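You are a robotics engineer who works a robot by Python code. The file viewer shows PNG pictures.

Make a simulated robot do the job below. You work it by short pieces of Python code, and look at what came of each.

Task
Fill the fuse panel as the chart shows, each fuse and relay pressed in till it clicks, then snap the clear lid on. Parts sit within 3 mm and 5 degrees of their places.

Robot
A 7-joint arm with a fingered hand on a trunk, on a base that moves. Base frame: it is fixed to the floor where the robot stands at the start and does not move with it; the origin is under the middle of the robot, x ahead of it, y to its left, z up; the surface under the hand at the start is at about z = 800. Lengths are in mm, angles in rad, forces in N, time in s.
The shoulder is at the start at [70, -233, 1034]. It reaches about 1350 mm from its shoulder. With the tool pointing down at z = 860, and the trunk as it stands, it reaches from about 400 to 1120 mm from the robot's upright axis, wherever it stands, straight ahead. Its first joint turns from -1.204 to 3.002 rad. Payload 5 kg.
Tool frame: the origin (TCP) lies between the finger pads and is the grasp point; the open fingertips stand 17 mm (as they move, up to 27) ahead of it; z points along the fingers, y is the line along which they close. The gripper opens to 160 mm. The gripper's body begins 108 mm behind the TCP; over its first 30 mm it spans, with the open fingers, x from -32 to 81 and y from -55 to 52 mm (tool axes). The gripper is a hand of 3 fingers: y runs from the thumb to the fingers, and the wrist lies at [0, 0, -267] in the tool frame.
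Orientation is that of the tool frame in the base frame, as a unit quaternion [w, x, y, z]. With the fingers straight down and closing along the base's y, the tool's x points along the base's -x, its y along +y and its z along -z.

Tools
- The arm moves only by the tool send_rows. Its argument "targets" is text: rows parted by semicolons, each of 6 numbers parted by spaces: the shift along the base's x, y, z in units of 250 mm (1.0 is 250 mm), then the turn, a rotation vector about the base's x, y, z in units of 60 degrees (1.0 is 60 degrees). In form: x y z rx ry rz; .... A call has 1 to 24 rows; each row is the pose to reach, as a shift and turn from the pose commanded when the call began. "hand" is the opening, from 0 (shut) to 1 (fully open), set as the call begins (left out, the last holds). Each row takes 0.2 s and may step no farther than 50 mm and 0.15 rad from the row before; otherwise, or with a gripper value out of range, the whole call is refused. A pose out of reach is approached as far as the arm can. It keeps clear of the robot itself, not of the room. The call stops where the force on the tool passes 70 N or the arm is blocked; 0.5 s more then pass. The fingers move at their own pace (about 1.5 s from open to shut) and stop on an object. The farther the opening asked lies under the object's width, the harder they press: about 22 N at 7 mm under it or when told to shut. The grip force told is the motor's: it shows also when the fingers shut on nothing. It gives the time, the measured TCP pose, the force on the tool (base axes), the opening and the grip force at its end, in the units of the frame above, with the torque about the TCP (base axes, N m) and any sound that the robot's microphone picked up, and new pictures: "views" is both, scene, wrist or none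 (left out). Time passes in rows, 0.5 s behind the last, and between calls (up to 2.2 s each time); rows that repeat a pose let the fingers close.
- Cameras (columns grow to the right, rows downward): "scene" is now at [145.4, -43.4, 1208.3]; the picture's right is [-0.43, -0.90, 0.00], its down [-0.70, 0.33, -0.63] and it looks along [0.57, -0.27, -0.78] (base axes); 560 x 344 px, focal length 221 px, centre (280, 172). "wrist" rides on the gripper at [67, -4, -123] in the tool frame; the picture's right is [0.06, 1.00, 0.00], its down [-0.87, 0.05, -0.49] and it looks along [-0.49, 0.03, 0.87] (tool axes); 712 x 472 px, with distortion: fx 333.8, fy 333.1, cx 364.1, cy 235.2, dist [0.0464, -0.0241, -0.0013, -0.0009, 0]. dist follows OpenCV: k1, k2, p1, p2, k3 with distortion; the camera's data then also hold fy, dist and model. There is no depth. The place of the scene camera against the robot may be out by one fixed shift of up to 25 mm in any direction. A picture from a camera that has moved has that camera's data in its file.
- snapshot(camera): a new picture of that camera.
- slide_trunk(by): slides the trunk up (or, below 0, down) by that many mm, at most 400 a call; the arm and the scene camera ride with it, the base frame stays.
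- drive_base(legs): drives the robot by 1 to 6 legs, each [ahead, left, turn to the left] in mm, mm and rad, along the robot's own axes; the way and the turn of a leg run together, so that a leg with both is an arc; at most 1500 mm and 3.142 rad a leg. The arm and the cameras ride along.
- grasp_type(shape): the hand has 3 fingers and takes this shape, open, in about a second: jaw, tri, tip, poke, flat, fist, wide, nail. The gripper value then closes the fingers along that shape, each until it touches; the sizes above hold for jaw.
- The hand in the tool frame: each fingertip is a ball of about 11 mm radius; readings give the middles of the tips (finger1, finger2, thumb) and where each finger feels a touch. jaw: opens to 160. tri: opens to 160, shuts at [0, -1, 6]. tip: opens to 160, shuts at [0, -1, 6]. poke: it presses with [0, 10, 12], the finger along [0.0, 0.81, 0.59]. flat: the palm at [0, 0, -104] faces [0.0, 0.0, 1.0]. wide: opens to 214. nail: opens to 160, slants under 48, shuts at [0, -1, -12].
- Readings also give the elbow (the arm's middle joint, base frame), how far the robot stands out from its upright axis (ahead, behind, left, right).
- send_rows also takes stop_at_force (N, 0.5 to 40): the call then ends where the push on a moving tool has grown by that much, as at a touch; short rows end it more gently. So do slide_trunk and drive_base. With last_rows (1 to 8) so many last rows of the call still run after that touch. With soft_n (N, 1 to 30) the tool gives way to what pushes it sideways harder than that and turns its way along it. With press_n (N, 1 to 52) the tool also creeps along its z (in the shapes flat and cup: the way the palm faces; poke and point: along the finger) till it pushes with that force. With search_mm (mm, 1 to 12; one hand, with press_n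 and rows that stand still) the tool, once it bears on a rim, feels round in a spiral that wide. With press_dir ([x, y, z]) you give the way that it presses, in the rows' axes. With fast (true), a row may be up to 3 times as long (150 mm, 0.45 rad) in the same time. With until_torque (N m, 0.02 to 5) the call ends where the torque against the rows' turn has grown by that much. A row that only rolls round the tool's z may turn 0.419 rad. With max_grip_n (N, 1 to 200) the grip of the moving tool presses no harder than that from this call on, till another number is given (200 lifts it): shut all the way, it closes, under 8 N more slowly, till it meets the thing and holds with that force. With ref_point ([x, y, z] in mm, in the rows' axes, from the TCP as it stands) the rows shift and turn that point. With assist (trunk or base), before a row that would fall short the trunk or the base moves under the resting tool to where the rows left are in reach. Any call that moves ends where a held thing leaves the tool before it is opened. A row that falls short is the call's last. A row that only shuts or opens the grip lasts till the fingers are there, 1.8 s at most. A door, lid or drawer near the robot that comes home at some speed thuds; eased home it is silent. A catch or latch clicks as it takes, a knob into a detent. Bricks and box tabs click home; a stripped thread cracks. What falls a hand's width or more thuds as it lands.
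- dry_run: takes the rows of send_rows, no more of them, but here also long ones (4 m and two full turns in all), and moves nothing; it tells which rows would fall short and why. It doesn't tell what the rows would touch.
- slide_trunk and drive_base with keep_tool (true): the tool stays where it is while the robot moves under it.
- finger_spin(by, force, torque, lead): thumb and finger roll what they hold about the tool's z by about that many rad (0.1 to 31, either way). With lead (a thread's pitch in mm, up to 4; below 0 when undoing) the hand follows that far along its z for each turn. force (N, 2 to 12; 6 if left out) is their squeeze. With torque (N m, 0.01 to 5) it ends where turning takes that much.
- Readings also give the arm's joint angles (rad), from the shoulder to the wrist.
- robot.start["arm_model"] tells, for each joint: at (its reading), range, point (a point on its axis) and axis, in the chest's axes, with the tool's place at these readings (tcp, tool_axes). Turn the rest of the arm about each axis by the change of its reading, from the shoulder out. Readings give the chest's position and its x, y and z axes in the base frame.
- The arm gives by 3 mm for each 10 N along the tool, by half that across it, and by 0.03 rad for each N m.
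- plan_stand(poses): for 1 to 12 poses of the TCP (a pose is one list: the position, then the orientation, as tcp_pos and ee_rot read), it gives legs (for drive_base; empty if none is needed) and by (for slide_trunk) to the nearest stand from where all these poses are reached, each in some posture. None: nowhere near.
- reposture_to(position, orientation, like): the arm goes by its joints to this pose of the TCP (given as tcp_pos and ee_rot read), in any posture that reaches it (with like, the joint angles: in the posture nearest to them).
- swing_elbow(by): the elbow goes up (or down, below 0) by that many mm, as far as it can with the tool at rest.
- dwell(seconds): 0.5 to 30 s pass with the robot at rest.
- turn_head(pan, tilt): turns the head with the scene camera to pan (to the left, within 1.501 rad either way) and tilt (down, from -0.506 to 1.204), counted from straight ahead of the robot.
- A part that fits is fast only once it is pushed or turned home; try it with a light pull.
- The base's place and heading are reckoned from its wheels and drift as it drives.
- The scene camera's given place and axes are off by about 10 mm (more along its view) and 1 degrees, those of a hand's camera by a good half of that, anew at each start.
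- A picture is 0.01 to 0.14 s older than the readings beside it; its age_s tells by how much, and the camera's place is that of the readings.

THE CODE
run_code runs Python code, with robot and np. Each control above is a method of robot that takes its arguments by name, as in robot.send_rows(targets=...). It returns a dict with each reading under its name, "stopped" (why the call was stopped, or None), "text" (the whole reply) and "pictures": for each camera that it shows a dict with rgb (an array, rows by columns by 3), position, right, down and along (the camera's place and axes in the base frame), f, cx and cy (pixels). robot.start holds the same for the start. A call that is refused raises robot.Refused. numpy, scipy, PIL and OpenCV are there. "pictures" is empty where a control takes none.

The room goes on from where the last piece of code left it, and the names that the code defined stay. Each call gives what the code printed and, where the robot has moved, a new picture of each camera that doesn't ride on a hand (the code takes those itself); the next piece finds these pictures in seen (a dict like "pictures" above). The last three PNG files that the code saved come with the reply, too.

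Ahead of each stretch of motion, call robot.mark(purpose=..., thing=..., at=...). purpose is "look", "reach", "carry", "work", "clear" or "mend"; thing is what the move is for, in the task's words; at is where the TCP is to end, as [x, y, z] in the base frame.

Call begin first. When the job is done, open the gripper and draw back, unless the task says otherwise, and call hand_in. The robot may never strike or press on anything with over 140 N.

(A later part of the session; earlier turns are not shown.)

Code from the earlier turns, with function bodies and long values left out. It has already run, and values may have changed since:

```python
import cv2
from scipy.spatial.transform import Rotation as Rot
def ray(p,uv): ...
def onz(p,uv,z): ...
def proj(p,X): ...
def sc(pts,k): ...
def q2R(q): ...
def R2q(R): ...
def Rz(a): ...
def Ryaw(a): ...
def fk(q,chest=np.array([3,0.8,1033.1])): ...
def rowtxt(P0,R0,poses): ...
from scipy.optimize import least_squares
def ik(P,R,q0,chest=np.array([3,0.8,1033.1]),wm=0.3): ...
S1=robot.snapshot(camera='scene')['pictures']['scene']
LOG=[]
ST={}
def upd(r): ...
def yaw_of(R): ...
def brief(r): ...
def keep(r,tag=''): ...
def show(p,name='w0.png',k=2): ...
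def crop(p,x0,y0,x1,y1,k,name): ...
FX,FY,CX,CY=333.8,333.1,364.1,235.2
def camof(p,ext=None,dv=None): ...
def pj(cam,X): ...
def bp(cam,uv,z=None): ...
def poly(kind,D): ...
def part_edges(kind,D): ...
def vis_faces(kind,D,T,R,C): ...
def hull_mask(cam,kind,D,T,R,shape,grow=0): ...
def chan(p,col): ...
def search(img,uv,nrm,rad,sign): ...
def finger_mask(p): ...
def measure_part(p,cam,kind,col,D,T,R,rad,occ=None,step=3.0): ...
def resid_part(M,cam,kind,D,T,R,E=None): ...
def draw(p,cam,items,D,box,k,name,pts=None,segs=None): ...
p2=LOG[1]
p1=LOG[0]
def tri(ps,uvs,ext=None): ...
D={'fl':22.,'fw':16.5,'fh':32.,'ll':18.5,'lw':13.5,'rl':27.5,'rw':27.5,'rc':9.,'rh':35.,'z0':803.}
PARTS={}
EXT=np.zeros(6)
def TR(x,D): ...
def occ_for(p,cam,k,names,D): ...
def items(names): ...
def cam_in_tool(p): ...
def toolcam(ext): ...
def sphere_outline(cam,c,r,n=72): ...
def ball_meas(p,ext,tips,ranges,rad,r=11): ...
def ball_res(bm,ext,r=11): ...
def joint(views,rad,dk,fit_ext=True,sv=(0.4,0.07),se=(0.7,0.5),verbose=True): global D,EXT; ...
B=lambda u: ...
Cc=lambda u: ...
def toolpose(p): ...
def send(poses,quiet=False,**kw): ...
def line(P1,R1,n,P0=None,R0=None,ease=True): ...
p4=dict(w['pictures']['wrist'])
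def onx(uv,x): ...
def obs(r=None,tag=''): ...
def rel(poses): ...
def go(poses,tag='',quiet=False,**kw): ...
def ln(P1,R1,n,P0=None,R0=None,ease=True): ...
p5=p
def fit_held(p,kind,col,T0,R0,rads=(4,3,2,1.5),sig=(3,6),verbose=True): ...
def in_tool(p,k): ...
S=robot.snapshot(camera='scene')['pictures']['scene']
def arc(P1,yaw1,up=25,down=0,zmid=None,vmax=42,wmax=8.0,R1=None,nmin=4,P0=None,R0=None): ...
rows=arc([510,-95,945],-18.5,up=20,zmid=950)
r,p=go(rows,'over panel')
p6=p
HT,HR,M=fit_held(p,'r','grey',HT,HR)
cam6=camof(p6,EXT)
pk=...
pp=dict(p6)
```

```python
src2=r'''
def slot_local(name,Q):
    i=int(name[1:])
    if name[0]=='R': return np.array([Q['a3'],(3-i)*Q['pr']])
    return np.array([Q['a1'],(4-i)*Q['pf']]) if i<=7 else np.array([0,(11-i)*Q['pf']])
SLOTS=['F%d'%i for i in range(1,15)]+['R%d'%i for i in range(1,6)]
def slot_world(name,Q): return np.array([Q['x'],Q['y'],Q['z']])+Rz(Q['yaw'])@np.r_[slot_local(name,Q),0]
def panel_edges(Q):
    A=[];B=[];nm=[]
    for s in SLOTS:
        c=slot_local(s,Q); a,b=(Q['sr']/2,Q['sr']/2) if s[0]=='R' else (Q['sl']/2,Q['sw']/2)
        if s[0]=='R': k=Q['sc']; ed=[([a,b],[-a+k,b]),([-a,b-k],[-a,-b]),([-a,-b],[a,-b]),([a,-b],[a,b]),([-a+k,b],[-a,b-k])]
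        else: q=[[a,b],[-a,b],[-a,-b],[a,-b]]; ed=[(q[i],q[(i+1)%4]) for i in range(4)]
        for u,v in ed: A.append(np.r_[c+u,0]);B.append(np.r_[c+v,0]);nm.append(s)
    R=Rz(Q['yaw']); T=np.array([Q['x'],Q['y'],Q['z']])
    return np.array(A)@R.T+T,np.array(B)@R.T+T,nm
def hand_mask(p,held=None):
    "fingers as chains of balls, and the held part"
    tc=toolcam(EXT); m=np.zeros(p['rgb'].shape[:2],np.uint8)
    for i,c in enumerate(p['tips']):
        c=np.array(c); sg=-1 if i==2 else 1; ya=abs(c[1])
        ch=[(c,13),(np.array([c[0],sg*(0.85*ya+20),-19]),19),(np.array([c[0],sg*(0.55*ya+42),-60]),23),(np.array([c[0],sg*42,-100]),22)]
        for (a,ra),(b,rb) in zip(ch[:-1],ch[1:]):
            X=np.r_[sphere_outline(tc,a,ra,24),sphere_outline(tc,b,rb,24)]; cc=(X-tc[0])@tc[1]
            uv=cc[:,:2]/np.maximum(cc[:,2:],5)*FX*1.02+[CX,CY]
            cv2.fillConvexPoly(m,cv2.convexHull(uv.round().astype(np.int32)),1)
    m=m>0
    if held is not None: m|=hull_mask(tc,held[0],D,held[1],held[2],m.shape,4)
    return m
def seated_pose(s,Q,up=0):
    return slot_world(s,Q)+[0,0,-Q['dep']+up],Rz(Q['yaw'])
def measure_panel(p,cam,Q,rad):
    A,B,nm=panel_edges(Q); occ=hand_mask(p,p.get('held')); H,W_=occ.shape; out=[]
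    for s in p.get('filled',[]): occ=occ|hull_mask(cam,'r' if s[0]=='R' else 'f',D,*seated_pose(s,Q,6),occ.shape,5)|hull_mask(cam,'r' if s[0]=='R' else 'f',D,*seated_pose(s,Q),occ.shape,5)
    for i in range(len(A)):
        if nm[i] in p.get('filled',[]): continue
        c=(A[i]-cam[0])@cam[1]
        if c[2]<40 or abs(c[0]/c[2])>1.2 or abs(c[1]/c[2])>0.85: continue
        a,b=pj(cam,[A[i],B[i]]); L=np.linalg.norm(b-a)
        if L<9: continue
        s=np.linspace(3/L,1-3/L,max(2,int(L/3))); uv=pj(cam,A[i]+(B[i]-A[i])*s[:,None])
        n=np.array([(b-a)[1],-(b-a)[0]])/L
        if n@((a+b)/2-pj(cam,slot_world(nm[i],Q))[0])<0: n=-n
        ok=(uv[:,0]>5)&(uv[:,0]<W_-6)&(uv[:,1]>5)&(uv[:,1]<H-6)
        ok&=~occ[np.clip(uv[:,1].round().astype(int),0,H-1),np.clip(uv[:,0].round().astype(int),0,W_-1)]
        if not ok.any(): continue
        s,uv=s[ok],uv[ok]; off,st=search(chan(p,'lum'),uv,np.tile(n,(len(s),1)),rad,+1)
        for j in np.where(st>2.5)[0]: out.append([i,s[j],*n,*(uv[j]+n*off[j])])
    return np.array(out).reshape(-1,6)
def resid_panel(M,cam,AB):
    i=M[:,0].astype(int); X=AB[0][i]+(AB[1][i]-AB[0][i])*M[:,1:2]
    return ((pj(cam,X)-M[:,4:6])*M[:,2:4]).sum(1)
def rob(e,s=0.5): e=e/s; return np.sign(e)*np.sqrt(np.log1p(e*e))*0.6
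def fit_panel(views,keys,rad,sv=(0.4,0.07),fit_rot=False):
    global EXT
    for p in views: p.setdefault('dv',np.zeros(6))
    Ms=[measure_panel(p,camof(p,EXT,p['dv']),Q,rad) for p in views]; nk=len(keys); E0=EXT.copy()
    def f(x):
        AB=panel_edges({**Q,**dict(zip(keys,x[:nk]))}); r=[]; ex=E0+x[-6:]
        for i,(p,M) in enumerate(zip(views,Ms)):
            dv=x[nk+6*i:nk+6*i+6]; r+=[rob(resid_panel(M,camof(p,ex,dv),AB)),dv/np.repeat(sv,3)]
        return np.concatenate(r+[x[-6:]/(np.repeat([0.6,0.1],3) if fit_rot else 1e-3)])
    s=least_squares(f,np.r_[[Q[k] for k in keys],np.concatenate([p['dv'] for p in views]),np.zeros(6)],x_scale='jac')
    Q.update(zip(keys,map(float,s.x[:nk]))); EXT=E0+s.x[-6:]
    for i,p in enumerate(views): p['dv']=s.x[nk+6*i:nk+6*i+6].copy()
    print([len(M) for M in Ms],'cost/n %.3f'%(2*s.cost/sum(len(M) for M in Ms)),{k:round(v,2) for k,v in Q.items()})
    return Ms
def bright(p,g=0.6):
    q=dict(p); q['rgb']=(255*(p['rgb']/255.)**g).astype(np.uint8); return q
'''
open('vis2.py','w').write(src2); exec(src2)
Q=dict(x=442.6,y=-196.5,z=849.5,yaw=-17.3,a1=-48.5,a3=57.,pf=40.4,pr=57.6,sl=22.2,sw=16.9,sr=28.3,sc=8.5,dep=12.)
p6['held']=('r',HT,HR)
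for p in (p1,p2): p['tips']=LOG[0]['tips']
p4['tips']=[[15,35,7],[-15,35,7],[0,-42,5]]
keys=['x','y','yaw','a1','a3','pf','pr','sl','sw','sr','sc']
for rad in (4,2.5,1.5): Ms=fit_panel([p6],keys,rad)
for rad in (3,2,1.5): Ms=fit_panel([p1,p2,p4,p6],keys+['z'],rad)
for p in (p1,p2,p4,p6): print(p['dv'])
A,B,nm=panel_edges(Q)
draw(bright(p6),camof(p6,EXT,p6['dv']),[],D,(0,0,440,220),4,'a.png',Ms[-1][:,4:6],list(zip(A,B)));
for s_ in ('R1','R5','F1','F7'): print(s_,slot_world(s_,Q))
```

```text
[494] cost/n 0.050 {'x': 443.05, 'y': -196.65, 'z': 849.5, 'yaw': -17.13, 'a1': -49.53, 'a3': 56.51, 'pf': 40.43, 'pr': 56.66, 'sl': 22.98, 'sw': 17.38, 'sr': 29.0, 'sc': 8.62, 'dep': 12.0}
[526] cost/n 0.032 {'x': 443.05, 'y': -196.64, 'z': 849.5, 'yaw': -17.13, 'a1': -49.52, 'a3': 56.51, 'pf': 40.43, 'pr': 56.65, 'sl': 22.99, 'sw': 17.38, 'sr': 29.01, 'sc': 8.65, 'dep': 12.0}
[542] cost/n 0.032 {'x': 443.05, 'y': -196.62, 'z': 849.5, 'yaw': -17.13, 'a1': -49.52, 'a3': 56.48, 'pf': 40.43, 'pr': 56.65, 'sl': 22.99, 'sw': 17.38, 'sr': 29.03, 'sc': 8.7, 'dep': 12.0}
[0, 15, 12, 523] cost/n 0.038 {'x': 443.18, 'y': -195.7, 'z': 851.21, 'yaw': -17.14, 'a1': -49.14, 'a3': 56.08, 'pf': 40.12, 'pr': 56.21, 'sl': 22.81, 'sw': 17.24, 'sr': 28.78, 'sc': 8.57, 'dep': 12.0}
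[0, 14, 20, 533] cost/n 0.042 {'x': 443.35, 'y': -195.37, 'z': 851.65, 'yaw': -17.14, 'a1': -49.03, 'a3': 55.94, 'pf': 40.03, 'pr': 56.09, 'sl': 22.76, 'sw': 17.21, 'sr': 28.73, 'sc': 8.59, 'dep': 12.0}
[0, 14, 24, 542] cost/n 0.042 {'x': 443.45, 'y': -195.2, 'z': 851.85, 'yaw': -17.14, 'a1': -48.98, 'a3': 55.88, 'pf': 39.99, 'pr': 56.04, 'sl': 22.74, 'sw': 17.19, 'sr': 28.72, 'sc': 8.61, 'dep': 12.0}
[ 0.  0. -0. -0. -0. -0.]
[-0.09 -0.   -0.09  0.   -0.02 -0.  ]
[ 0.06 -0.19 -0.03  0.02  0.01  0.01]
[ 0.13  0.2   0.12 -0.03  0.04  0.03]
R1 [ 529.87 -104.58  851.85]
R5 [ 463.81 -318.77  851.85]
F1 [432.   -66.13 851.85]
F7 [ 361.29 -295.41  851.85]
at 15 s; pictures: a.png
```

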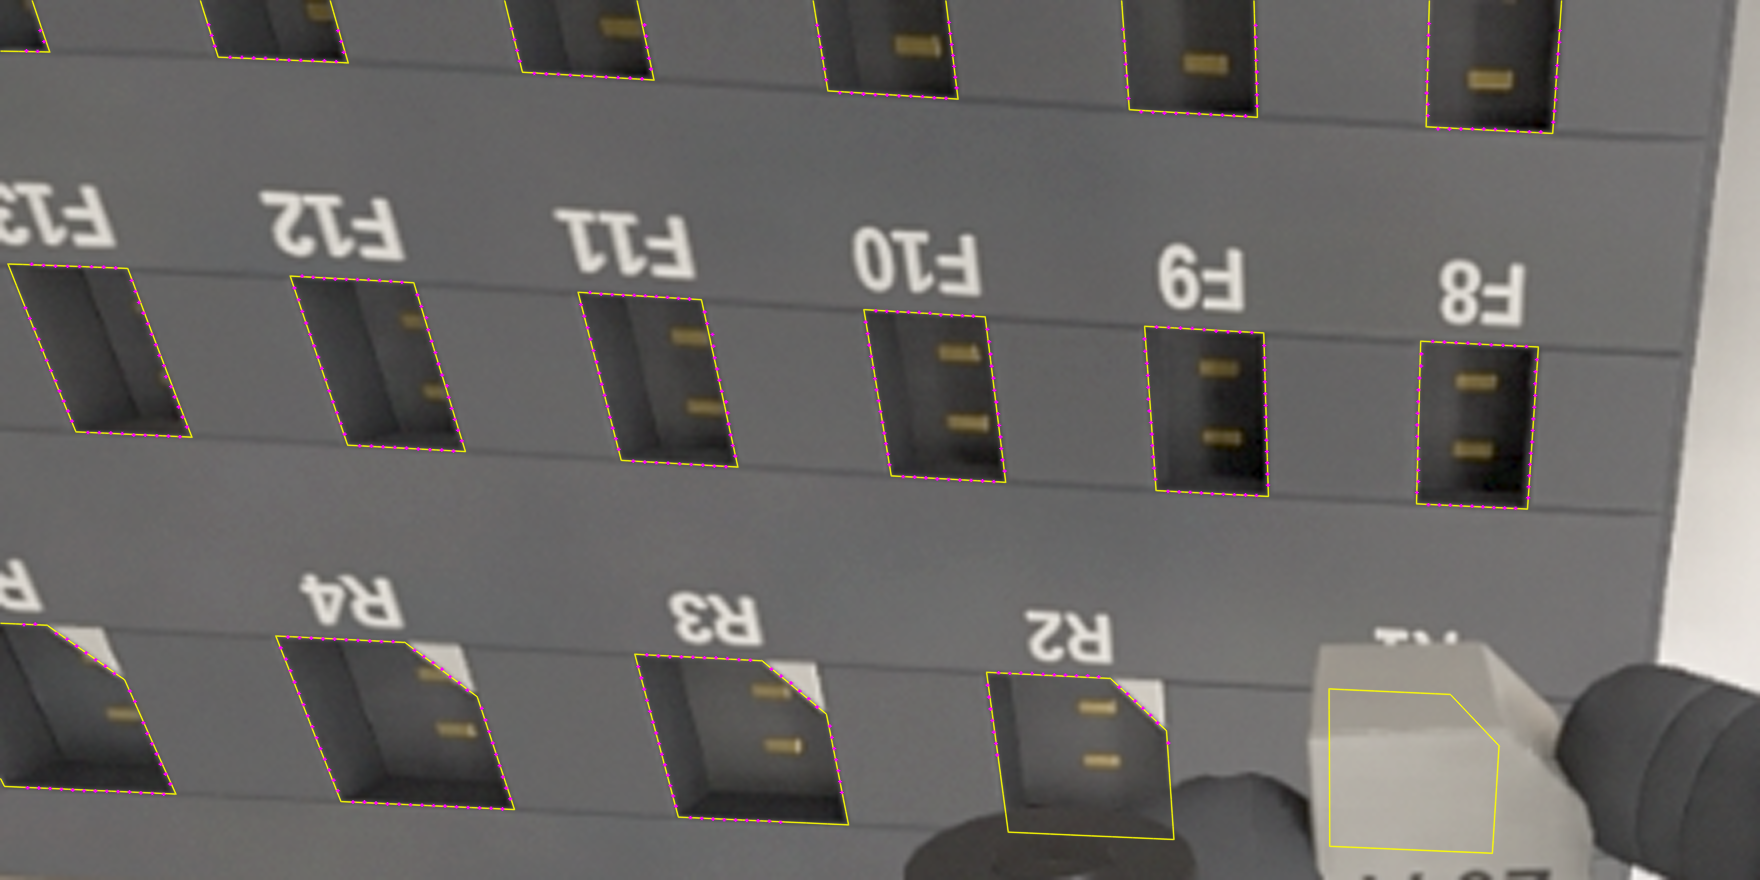

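```python
cam=camof(p6,EXT,p6['dv'])
for s_,u in [('R3',[712,785]),('R4',[390,760])]:
    c=slot_world(s_,Q)+Rz(Q['yaw'])@[Q['sr']/2,-Q['sr']/2,0]
    zz=np.arange(0,25,0.1); d=np.linalg.norm(pj(cam,c-np.outer(zz,[0,0,1]))-sc(u,4),axis=1); print('depth',zz[d.argmin()],d.min())
def place_pose(s,h,HT,HR,off=(0,0),flip=0):
    "tool pose that holds the body's bottom h above the panel top"
    Rp=Rz(Q['yaw']+flip); Rt=Rp@HR.T
    return slot_world(s,Q)+Rz(Q['yaw'])@[off[0],off[1],h]-Rt@HT,Rt
def part_vs_slot(p,s,HT,HR,flip=0):
    "where the held part's bottom is against the slot, from the picture's own registration"
    C,R=camof(p,EXT,p.get('dv')); tc=toolcam(EXT); Rt=R@tc[1].T; Pt=C-Rt@tc[0]
    Rq=Rz(Q['yaw']); d=Rq.T@(Pt+Rt@HT-slot_world(s,Q)); a=np.degrees(Rot.from_matrix(Rq.T@Rt@HR@Rz(-flip)).as_rotvec())
    return d,a,Pt,Rt
P,R=place_pose('R1',11,HT,HR); print(P,yaw_of(R),np.degrees(R[:2,2]))
r,p=go(ln(P,R,5),'hover R1'); p7=p
HT,HR,M=fit_held(p,'r','grey',HT,HR); p['held']=('r',HT,HR)
for rad in (3,1.5): Ms=fit_panel([p2,p4,p6,p7],keys+['z'],rad)
print(p7['dv'],part_vs_slot(p,'R1',HT,HR)[:2])
A,B,nm=panel_edges(Q); cam=camof(p,EXT,p['dv']); d,a,Pt,Rt=part_vs_slot(p,'R1',HT,HR)
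draw(bright(p),cam,[('r',Pt+Rt@HT,Rt@HR)],D,(130,0,480,270),4,'a.png',Ms[-1][:,4:6],list(zip(A,B)));
S=robot.snapshot(camera='scene')['pictures']['scene']; crop(S,185,80,265,160,10,'b.png')
```

```text
depth 12.8 1.0339312703986387
depth 13.600000000000001 3.25456996848708
[ 534.54 -109.37  891.6 ] -22.54393760499824 [-0.29  4.14]
t=17.0 tcp_pos=[536.1, -107.3, 892.6] force=[-0.3, -0.2, -1.2] ft_torque=[0.0, 0.02, 0.02] gripper_width=19.0 finger_force=21.8 stopped=None yaw=-22.7 tilt= [-0.22  3.55] q= [2.147, 0.539, -2.164, 1.963, -1.073, 0.363, 1.663] | touch: [[11.8, 16.6, 5.4], [-7.1, 13.3, 2.6], [0.4, -10.0, 4.7]] / joints allow a turn about the tool's z of: [1.396, -4.712]
   M [ 535.23 -108.41  893.18] yaw -22.60 tilt [-0.1   3.53] err [0.69 0.95 1.58] tips [[15.0, 23.7, 7.2], [-14.6, 11.4, 4.0], [-0.3, -18.8, 3.8]]
held: shift [ 0.17  0.02 -0.14  0.29  0.47 -0.49] sd [0.15 0.05 0.37 0.31 0.22 0.34] n 144 rms 0.47 grip centre [6.19 2.4  4.02] axis [1.42 3.99]
[14, 20, 523, 459] cost/n 0.050 {'x': 443.18, 'y': -194.93, 'z': 852.07, 'yaw': -17.12, 'a1': -48.87, 'a3': 55.75, 'pf': 39.92, 'pr': 55.95, 'sl': 22.66, 'sw': 17.21, 'sr': 28.72, 'sc': 8.57, 'dep': 12.0}
[14, 22, 544, 466] cost/n 0.050 {'x': 443.16, 'y': -194.91, 'z': 852.09, 'yaw': -17.11, 'a1': -48.86, 'a3': 55.77, 'pf': 39.92, 'pr': 55.92, 'sl': 22.66, 'sw': 17.21, 'sr': 28.71, 'sc': 8.59, 'dep': 12.0}
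[ 0.2   0.42  0.17 -0.06 -0.01  0.03] (array([ 1.36,  0.95, 12.53]), array([-0.77,  0.05,  0.4 ]))
at 17 s; pictures: scene, a.png, b.png
```

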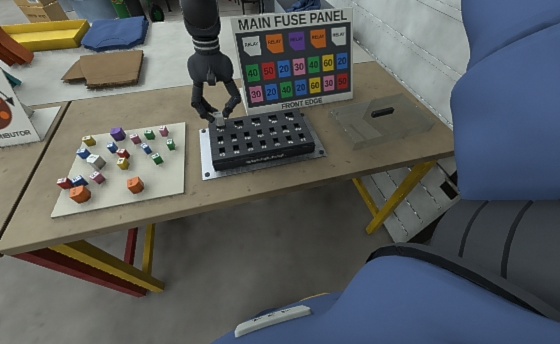

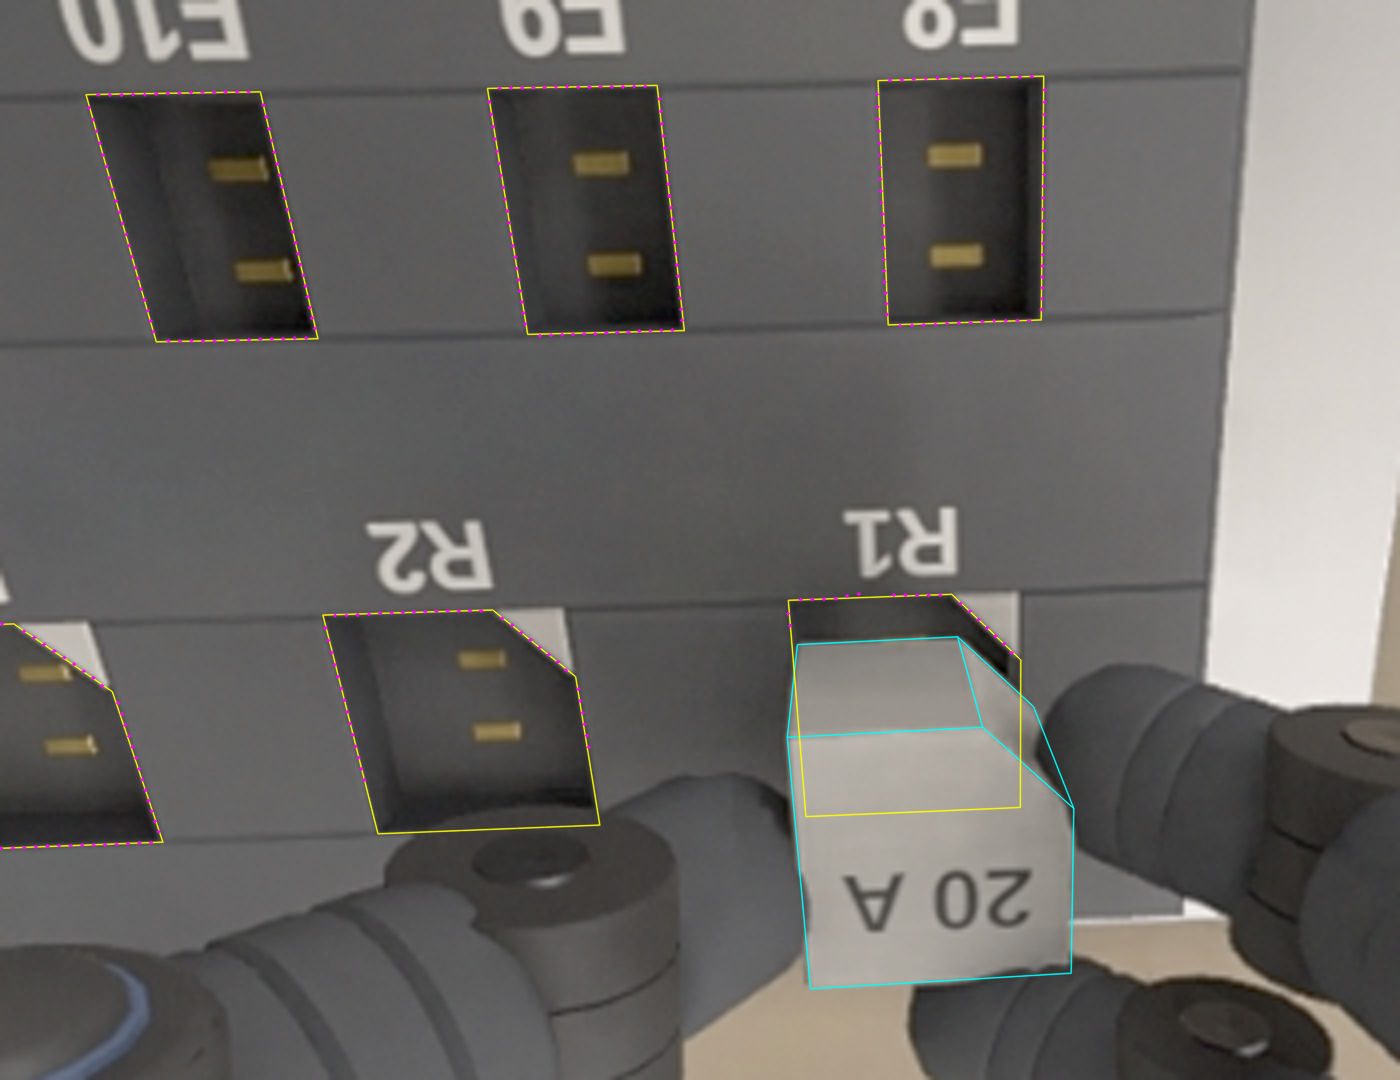

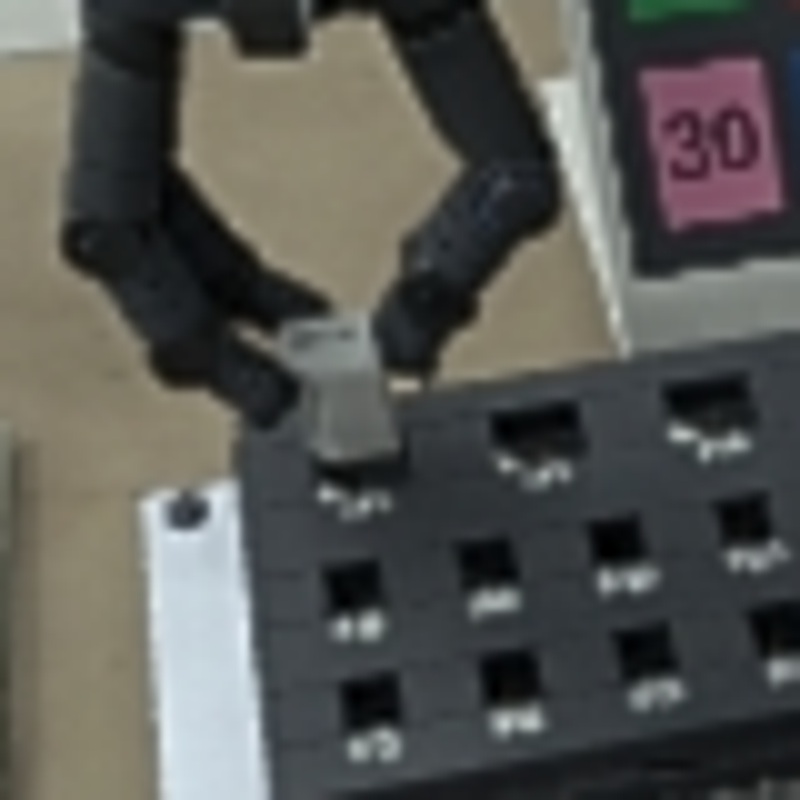

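```python
def register(p,held=None,filled=None,rads=(3,1.5)):
    "fit this picture's pose to the panel"
    if held is not None: p['held']=held
    p['filled']=list(FILLED) if filled is None else filled
    dv=np.zeros(6); AB=panel_edges(Q)
    for rad in rads:
        M=measure_panel(p,camof(p,EXT,dv),Q,rad)
        if len(M)<15: break
        dv=least_squares(lambda x: np.r_[rob(resid_panel(M,camof(p,EXT,x),AB)),x/np.repeat([0.5,0.08],3)],dv).x
    p['dv']=dv; p['npanel']=len(M)
    C,R=camof(p,EXT,dv); tc=toolcam(EXT); ST['MR']=R@tc[1].T; ST['M']=C-ST['MR']@tc[0]
    return M
FILLED=[]
def look_slot(p,s,kind,col,flip=0,pic='a.png'):
    global HT,HR
    HT,HR,_=fit_held(p,kind,col,HT,HR); M=register(p,(kind,HT,HR)); d,a,Pt,Rt=part_vs_slot(p,s,HT,HR,flip)
    print('   vs',s,'d',d,'ang',a,'n',len(M),'dv',p['dv'])
    if pic:
        A,B,nm=panel_edges(Q); draw(bright(p),camof(p,EXT,p['dv']),[(kind,Pt+Rt@HT,Rt@HR)],D,(230,90,490,300),4,pic,None,[(u,v) for u,v,n in zip(A,B,nm) if n==s]);
    return d,a
register(p7)
P,R=place_pose('R1',0,HT,HR)
robot.mark(purpose='work',thing='grey relay into R1',at=(P-[0,0,13]).tolist())
rows=[(P+[0,0,h],R) for h in (7,3,-1,-5,-9,-13)]
r,p=go(rows,'in R1',stop_at_force=5); look_slot(p,'R1','r','grey');
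```

```text
t=18.7 tcp_pos=[533.3, -109.1, 876.4] force=[2.5, -0.1, -1.6] ft_torque=[-0.06, -0.05, -0.05] gripper_width=18.2 finger_force=21.6 stopped=stopped in row 6: the force on the tool changed by as much as was asked; the commanded pose now lies on the row's line, as far along as the tool got yaw=-22.7 tilt= [0.39 4.24] q= [2.121, 0.555, -2.162, 1.977, -1.059, 0.328, 1.667] | touch: [[11.2, 17.1, 6.2], [-6.4, 12.1, 4.8], [1.4, -10.5, 4.3]] / joints allow a turn about the tool's z of: [1.396, -4.712] / stopped in row 6: the force on the tool changed by as much as was asked; the commanded pose now lies on the row's line, as far along as the tool got
   M [ 533.92 -109.93  876.28] yaw -22.63 tilt [0.31 4.19] err [-0.18 -0.59  8.55] tips [[15.0, 23.7, 7.2], [-15.1, 12.7, 4.5], [-0.3, -18.8, 3.8]]
held: shift [-0.69  0.13  0.9  -2.69 -2.67 -0.76] sd [0.15 0.06 0.35 0.42 0.2  0.36] n 144 rms 0.49 grip centre [5.49 2.54 4.93] axis [4.11 1.27]
   vs R1 d [ 1.16  0.65 -5.41] ang [ 2.41 -3.06  0.88] n 427 dv [ 0.12 -0.79 -0.31 -0.   -0.01  0.02]
at 19 s; pictures: scene, a.png
```

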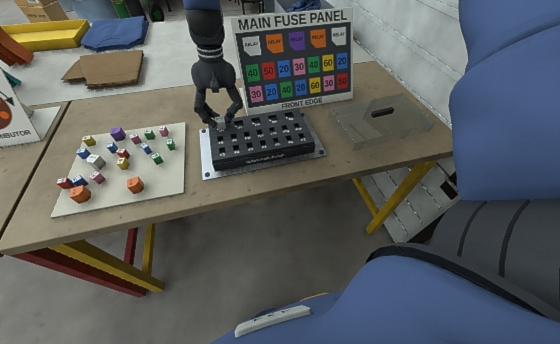

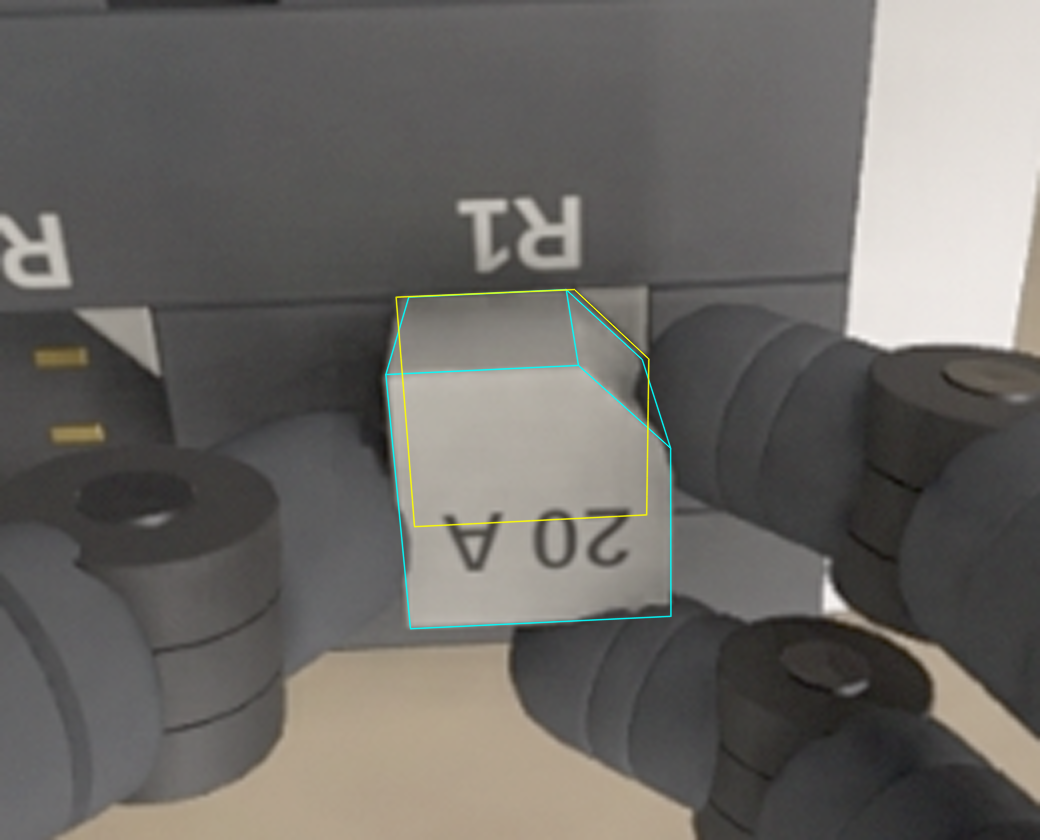

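```python
P0=ST['M'].copy(); R0=ST['MR'].copy()
r,p=go([(P0-[0,0,h],R0) for h in (3,6,9,12,15)],'press R1',stop_at_force=25); print(r['text'])
register(p,('r',HT,HR))
def fit_seated(p,s,col,flip=0,pic=None,h0=-7):
    "depth of a part in its slot from its top face"
    kind='r' if s[0]=='R' else 'f'; cam=camof(p,EXT,p.get('dv')); T0=slot_world(s,Q); Rq=Rz(Q['yaw']+flip); occ=hand_mask(p) if not p.get('nomask') else None
    E=part_edges(kind,D); top=np.array(['t' in e[3] for e in E]); best=None
    pose=lambda x:(T0+Rz(Q['yaw'])@x[:3],Rq@Rot.from_rotvec(np.radians(x[3:])).as_matrix())
    for hh in (h0-3,h0,h0+3):
        x=np.array([0,0,hh,0,0,0.])
        for rad in (4,2.5,1.5):
            M=measure_part(p,cam,kind,col,D,*pose(x),rad,occ,2.0); M=M[top[M[:,0].astype(int)]]
            if len(M)<8: break
            s_=least_squares(lambda x: np.r_[rob(resid_part(M,cam,kind,D,*pose(x))),x[:2]/0.3,x[3:]/0.7],x); x=s_.x
        if len(M)<8: continue
        sc_=(np.abs(resid_part(M,cam,kind,D,*pose(x)))<0.6).sum()-(x[:2]**2).sum()/0.1
        if best is None or sc_>best[0]: best=(sc_,x,M)
    if best is None: print('  ',s,'not seen'); return None
    _,x,M=best; print('  ',s,'bottom at',x[:3],'ang',x[3:],'n',len(M),'top above panel %.1f'%(x[2]+poly(kind,D)[1]))
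    if pic:
        u=pj(cam,T0)[0]; draw(bright(p),cam,[(kind,*pose(x))],D,(u[0]-110,u[1]-80,u[0]+110,u[1]+110),5,pic,M[:,4:6])
    return x
p['nomask']=True; fit_seated(p,'R1','grey',pic='a.png');
```

```text
t=20.2 tcp_pos=[533.7, -108.6, 868.6] force=[2.6, -6.8, 18.8] ft_torque=[-0.04, 0.1, 0.04] gripper_width=20.4 finger_force=22.0 stopped=None yaw=-22.7 tilt= [0.05 4.31] q= [2.105, 0.553, -2.162, 1.97, -1.058, 0.321, 1.662] | touch: [[12.5, 17.1, 5.6], [-7.1, 11.5, 3.9], [0.7, -10.2, 4.0]] / joints allow a turn about the tool's z of: [1.396, -4.712] / heard: snap
   M [ 533.39 -109.3   869.1 ] yaw -22.66 tilt [0.12 4.44] err [0.24 0.26 7.92] tips [[14.7, 24.4, 5.6], [-14.8, 11.8, 4.2], [0.2, -18.2, 3.1]]
t: 20.2
tcp_pos: [533.7, -108.6, 868.6]
ee_rot: [-0.007, 0.197, 0.98, 0.037]
force: [2.6, -6.8, 18.8]
ft_torque: [-0.04, 0.1, 0.04]
gripper_width: 20.4
finger_force: 22.0
shape: tip
fingertips: [[14.7, 24.4, 5.6], [-14.8, 11.8, 4.2], [0.2, -18.2, 3.1]]
touch: [[12.5, 17.1, 5.6], [-7.1, 11.5, 3.9], [0.7, -10.2, 4.0]]
joint angles: [2.105, 0.553, -2.162, 1.97, -1.058, 0.321, 1.662]
elbow: [288.7, -454.1, 1388.0]
joints allow a turn about the tool's z of: [1.396, -4.712]
trunk travel left (down, up): [-545.0, 395.0]
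robot x, y, heading: [-155.9, 97.2, -0.108]
stands out: [765.0, 280.0, 280.0, 602.0]
chest position: [-154.0, 91.7, 1155.7]
chest axes: [[0.9942, -0.1078, -0.0034], [0.1078, 0.9942, 0.0039], [0.0029, -0.0042, 1.0]]
head pan, tilt: [-0.445, 0.887]
heard: snap
   R1 bottom at [ -0.12  -0.12 -10.02] ang [ 0.   -0.27  0.57] n 117 top above panel 21.9
at 20 s; pictures: scene, a.png
```

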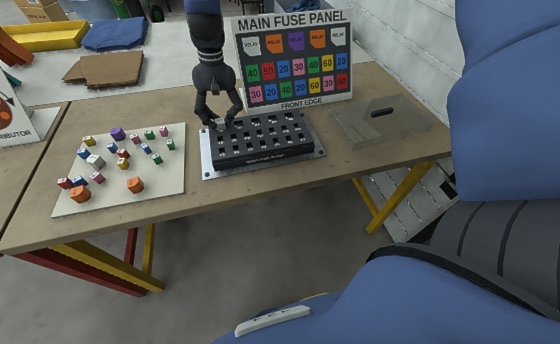

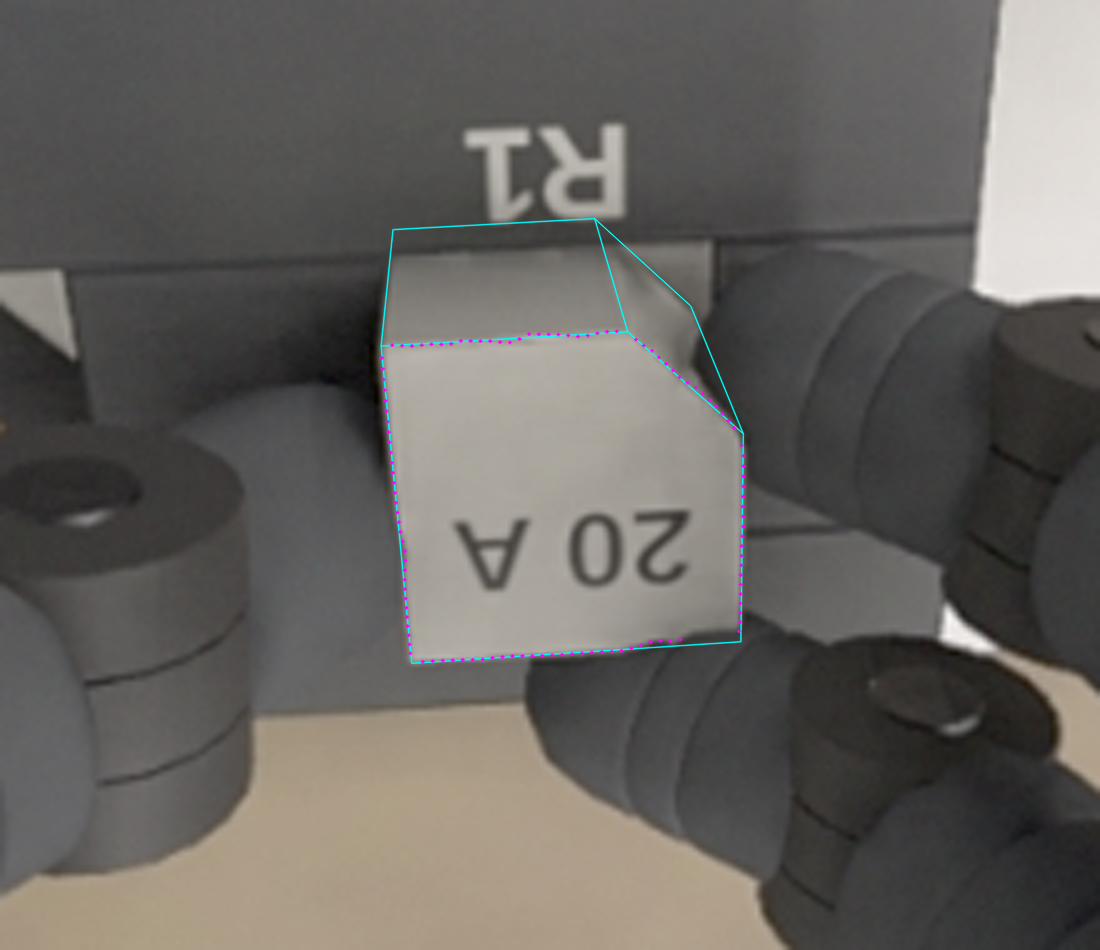

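```python
P0=ST['M'].copy(); R0=ST['MR'].copy()
robot.mark(purpose='work',thing='grey relay in R1 (light pull)',at=(P0+[0,0,3]).tolist())
r,p=go([(P0+[0,0.8,h],R0) for h in (7,12)],'pull R1'); register(p,('r',HT,HR))
p['nomask']=True; fit_seated(p,'R1','grey',h0=-10);
```

```text
t=20.9 tcp_pos=[532.6, -107.6, 871.5] force=[2.9, -3.5, -4.5] ft_torque=[-0.1, 0.0, 0.04] gripper_width=20.1 finger_force=21.6 stopped=None yaw=-22.8 tilt= [-0.17  4.35] q= [2.108, 0.555, -2.157, 1.974, -1.065, 0.326, 1.665] | touch: [[12.0, 17.1, 6.2], [-7.5, 10.7, 4.7], [1.0, -9.2, 3.2]] / joints allow a turn about the tool's z of: [1.396, -4.712]
   M [ 533.3  -108.36  870.41] yaw -22.62 tilt [-0.07  4.39] err [ -0.34   0.39 -10.63] tips [[14.6, 24.0, 7.2], [-15.0, 11.8, 2.5], [0.2, -18.2, 3.1]]
   R1 bottom at [-0.46  0.19 -9.26] ang [-0.86 -1.79  0.69] n 117 top above panel 22.7
at 21 s; pictures: scene
```

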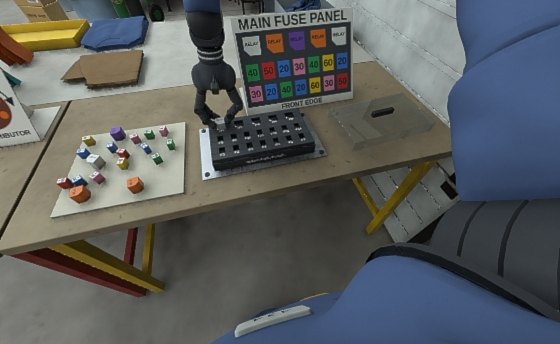

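```python
tc=toolcam(EXT)
print(p6['tips'])
for xx in (11,13): print('thumb',onx(sc([[522,432]],2),xx),'f1',onx(sc([[957,369]],2),15+xx),'f2',onx(sc([[872,514]],2),-15+xx))
print(p5['tips'])
for xx in (11,13): print('thumb',onx(sc([[445,424]],2),xx),'f1',onx(sc([[1014,375]],2),15+xx),'f2',onx(sc([[967,522]],2),-15+xx))
# chart geometry from the wrist picture and scene
cam=camof(p6,EXT,p6['dv']); Rq=Rz(Q['yaw']); Q0=np.array([Q['x'],Q['y'],0])
print('chart foot',(bp(cam,sc([[0,500],[120,503],[541,782],[514,585]],2),805)-Q0)@Rq)
S=robot.snapshot(camera='scene')['pictures']['scene']
# wrist joint at yaw 0 for all places
def q7at(P,qs):
    Pl=Rz(6.19)@(np.array(P,float)-[-155.9,97.3,0])
    q,e,m,pts=ik(Pl,Ryaw(6.19),qs,np.array([3,0.8,1155.]),wm=0.3); return q
qs=np.array(r['joint angles'])
for s_ in SLOTS: print(s_,q7at(slot_world(s_,Q)+[0,0,20],qs))
for k,o in PARTS.items(): print(k,q7at(np.r_[o['x'][:2],842],qs))
```

```text
[[15.0, 23.7, 7.2], [-14.6, 11.4, 4.0], [-0.3, -18.8, 3.8]]
thumb [[ 11.   -33.1  -18.89]] f1 [[ 26.    41.28 -13.35]] f2 [[ -4.    31.68 -14.38]]
thumb [[ 13.   -31.86 -22.8 ]] f1 [[ 28.    39.14 -19.08]] f2 [[ -2.    30.76 -17.57]]
[[15.5, 33.9, 6.8], [-15.5, 34.2, 7.4], [0.1, -36.8, 4.9]]
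thumb [[ 11.   -46.55 -17.86]] f1 [[ 26.    50.73 -14.52]] f2 [[ -4.    49.95 -15.04]]
thumb [[ 13.   -44.81 -21.81]] f1 [[ 28.    48.1  -20.18]] f2 [[ -2.    48.49 -18.21]]
chart foot [[ 145.42 -205.3   805.  ]
 [ 144.32 -151.66  805.  ]
 [ 331.91   19.59  805.  ]
 [ 183.72   19.26  805.  ]]
F1 [ 2.11  0.52 -2.08  2.19 -1.12  0.25  1.5 ]
F2 [ 2.12  0.6  -2.1   2.23 -1.14  0.24  1.45]
F3 [ 2.14  0.68 -2.12  2.26 -1.17  0.23  1.4 ]
F4 [ 2.15  0.76 -2.15  2.28 -1.19  0.22  1.34]
F5 [ 2.18  0.84 -2.17  2.3  -1.22  0.21  1.27]
F6 [ 2.21  0.92 -2.2   2.31 -1.25  0.21  1.19]
F7 [ 2.24  1.   -2.23  2.31 -1.28  0.2   1.11]
F8 [ 2.1   0.52 -2.1   2.09 -1.13  0.27  1.4 ]
F9 [ 2.11  0.59 -2.12  2.12 -1.15  0.26  1.35]
F10 [ 2.12  0.67 -2.14  2.15 -1.17  0.25  1.3 ]
F11 [ 2.14  0.74 -2.16  2.17 -1.19  0.24  1.24]
F12 [ 2.16  0.82 -2.18  2.18 -1.22  0.23  1.18]
F13 [ 2.18  0.89 -2.21  2.19 -1.24  0.22  1.11]
F14 [ 2.21  0.96 -2.24  2.19 -1.27  0.22  1.03]
R1 [ 2.08  0.52 -2.13  1.97 -1.14  0.3   1.28]
R2 [ 2.1   0.62 -2.15  2.01 -1.17  0.28  1.21]
R3 [ 2.12  0.72 -2.17  2.04 -1.19  0.27  1.14]
R4 [ 2.15  0.81 -2.2   2.05 -1.22  0.25  1.05]
R5 [ 2.18  0.91 -2.23  2.06 -1.26  0.24  0.96]
gA [ 2.01  0.19 -2.05  1.86 -1.08  0.31  1.54]
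gB [ 2.    0.25 -2.08  1.81 -1.09  0.32  1.42]
bA [ 1.99  0.12 -2.06  1.69 -1.09  0.36  1.44]
yA [ 1.99  0.03 -2.03  1.69 -1.08  0.37  1.54]
rA [ 1.97  0.02 -2.05  1.58 -1.09  0.4   1.46]
pA [ 1.98 -0.07 -2.    1.64 -1.09  0.38  1.61]
bB [ 1.97 -0.15 -1.99  1.54 -1.1   0.41  1.59]
rB [ 1.95 -0.21 -1.99  1.44 -1.12  0.44  1.56]
bC [ 1.95 -0.05 -2.06  1.43 -1.11  0.45  1.38]
bD [ 1.92 -0.19 -2.06  1.25 -1.14  0.5   1.36]
yB [ 1.89 -0.22 -2.11  1.09 -1.16  0.56  1.23]
pB [ 1.96  0.05 -2.08  1.5  -1.11  0.42  1.34]
gC [ 1.96  0.12 -2.09  1.55 -1.11  0.4   1.32]
pC [ 1.97  0.19 -2.1   1.61 -1.11  0.38  1.29]
RgA [ 2.03  0.22 -2.02  2.04 -1.07  0.25  1.67]
RoA [ 2.02  0.08 -1.99  1.95 -1.06  0.29  1.73]
RoB [ 1.99 -0.13 -1.96  1.67 -1.09  0.37  1.69]
RgB [ 1.96 -0.1  -2.03  1.47 -1.11  0.43  1.48]
Rp [ 1.92 -0.06 -2.1   1.29 -1.13  0.49  1.26]
at 21 s; pictures: none, as the robot has not moved
```

```python
def hand_balls(w,deep=0):
    "sample balls of the fingers for an opening w, tool frame"
    B=[]
    for x,sg,z,y in [(15,1,6.5,w/2+10.5-deep),(-15,1,6.5,w/2+10.5-deep),(0,-1,4.5,w/2+12)]:
        an=np.radians(np.interp(y,[12,24,35],[43,35,31]) if sg>0 else np.interp(y,[19,37],[29,21]))
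        for t in np.linspace(0,28,8): B.append([x,sg*(y+t*np.sin(an)),z-t*np.cos(an),11 if t<20 else 12.5])
    return np.array(B)
def dist_prism(X,kind,T,R):
    pl,h=poly(kind,D); L=(X-T)@R; a,b=np.abs(pl).max(0)
    d=np.c_[np.abs(L[:,0])-a,np.abs(L[:,1])-b,np.abs(L[:,2]-h/2)-h/2]
    return np.linalg.norm(np.maximum(d,0),axis=1)+np.minimum(d.max(1),0)
def clear(P,R,B,kind,T,Rp): return (dist_prism(B[:,:3]@R.T+P,kind,T,Rp)-B[:,3]).min()
Q['dep']=10.
CHART={'F1':'pink','F2':'blue','F3':'green','F4':'blue','F5':'yellow','F6':'pink','F7':'red','F8':'green','F9':'red','F10':'blue','F11':'pink','F12':'green','F13':'yellow','F14':'blue','R1':'grey','R2':'orange','R3':'purple','R4':'orange','R5':'grey'}
Q7={k:q7at(np.r_[o['x'][:2],842],qs)[6] for k,o in PARTS.items()}; Q7.update({s_:q7at(slot_world(s_,Q)+[0,0,20],qs)[6] for s_ in SLOTS})
def yaws(name,y,m=0.12): return [v for v in (y-360,y,y+360) if abs(Q7[name]-np.radians(v))<3.0-m]
REM=[k for k in PARTS if k!='RgA']; OPT={}
for k in REM:
    o=PARTS[k]; T,Rp=TR(o['x'],D); h=poly(o['kind'],D)[1]
    for kk in ((0,180) if o['kind']=='f' else (-90,180)):
        ys=yaws(k,o['x'][2]+kk,0.08)
        if not ys: continue
        B=hand_balls(27 if o['kind']=='f' else 39); P=T+[0,0,h+1.5]
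        cl={j:round(clear(P,Ryaw(ys[0]),B,PARTS[j]['kind'],*TR(PARTS[j]['x'],D)),1) for j in REM if j!=k}
        OPT[k,kk]=(ys[0],{j:float(c) for j,c in cl.items() if c<6}); print(k,kk,round(ys[0]),OPT[k,kk][1])
for kind,w,deep,s0,ns in [('f',12,1.5,'F11',('F10','F12','F4','R3')),('f',23,0,'F11',('F10','F12','F4','R3')),('r',23.5,0,'R3',('R2','R4','F11')),('r',35,0,'R3',('R2','R4','F11'))]:
    T,Rp=seated_pose(s0,Q); P=T+[0,0,poly(kind,D)[1]+1.5]
    print(kind,w,{n:round(float(clear(P,Ryaw(Q['yaw']),hand_balls(w,deep),'r' if n[0]=='R' else 'f',*seated_pose(n,Q))),1) for n in ns})
# chart lean
S=robot.snapshot(camera='scene')['pictures']['scene']
for u in ([745,340],[698,55]):
    d=ray(S1,sc(u,3))[0]@Rq; c=(S1['position']-Q0)@Rq; print(c+d*(35-c[1])/d[1])
```

```text
gA 180 95 {}
gB 0 -16 {}
gB 180 164 {}
bA 0 17 {'rA': 5.4}
bA 180 197 {}
yA 0 -25 {}
yA 180 155 {}
rA 0 48 {'yA': -10.6}
rA 180 228 {'yA': 1.3}
pA 0 122 {}
pA 180 -58 {'bB': -6.6, 'RgB': -0.6}
bB 0 106 {'pA': 0.4, 'rB': 2.9, 'RoB': -10.1}
bB 180 -74 {'rB': -11.6, 'RoB': -3.5}
rB 0 257 {}
rB 180 77 {'bB': 4.1}
bC 0 -10 {'RgB': 5.8}
bC 180 170 {'rA': 0.9}
bD 0 71 {'RgB': 5.5}
yB 0 85 {'bD': 2.5}
yB 180 -95 {}
pB 0 -85 {'Rp': 2.5}
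pB 180 95 {}
gC 0 64 {'pB': 2.1}
pC 0 151 {'gC': -4.1}
pC 180 -29 {'gC': -9.2}
RoA -90 -7 {}
RoA 180 263 {}
RoB -90 -7 {}
RoB 180 263 {'pA': 2.3, 'bB': -4.8}
RgB -90 228 {}
RgB 180 138 {}
Rp -90 -15 {}
f 12 {'F10': -0.9, 'F12': -0.2, 'F4': 13.2, 'R3': 16.0}
f 23 {'F10': -4.1, 'F12': -4.7, 'F4': 16.1, 'R3': 17.2}
r 23.5 {'R2': 1.4, 'R4': 4.1, 'F11': 22.3}
r 35 {'R2': -1.8, 'R4': -0.6, 'F11': 25.1}
[112.01  35.   881.27]
[ 209.96   35.   1122.97]
at 21 s; pictures: none, as the robot has not moved
```

```python
for k,o in PARTS.items(): print(k,o['x'])
draw(p2,camof(p2,EXT,p2['dv']),items(PARTS),D,(180,60,560,350),4,'a.png');
draw(p5,camof(p5,EXT,p5['dv']),items(PARTS),D,(180,250,520,472),4,'b.png');
```

```text
gA [525.46 103.25 -84.71]
gB [562.85  53.55 -15.97]
bA [585.55 121.71  16.76]
yA [557.7  191.01 -25.01]
rA [599.4  184.27  47.61]
pA [540.91 258.29 121.81]
bB [550.57 299.61 105.99]
rB [ 565.15  332.03 -103.33]
bC [643.47 207.48  -9.94]
bD [659.4  282.33  71.24]
yB [712.36 264.82  85.23]
pB [646.23 140.88 -85.47]
gC [642.76  98.76  63.73]
pC [636.54  56.41 151.33]
RgA [454.22  95.81  11.87]
RoA [457.62 173.98  83.02]
RoB [501.31 299.21  83.16]
RgB [602.56 255.27 -42.24]
Rp [694.45 182.97  75.05]
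at 21 s; pictures: a.png, b.png
```

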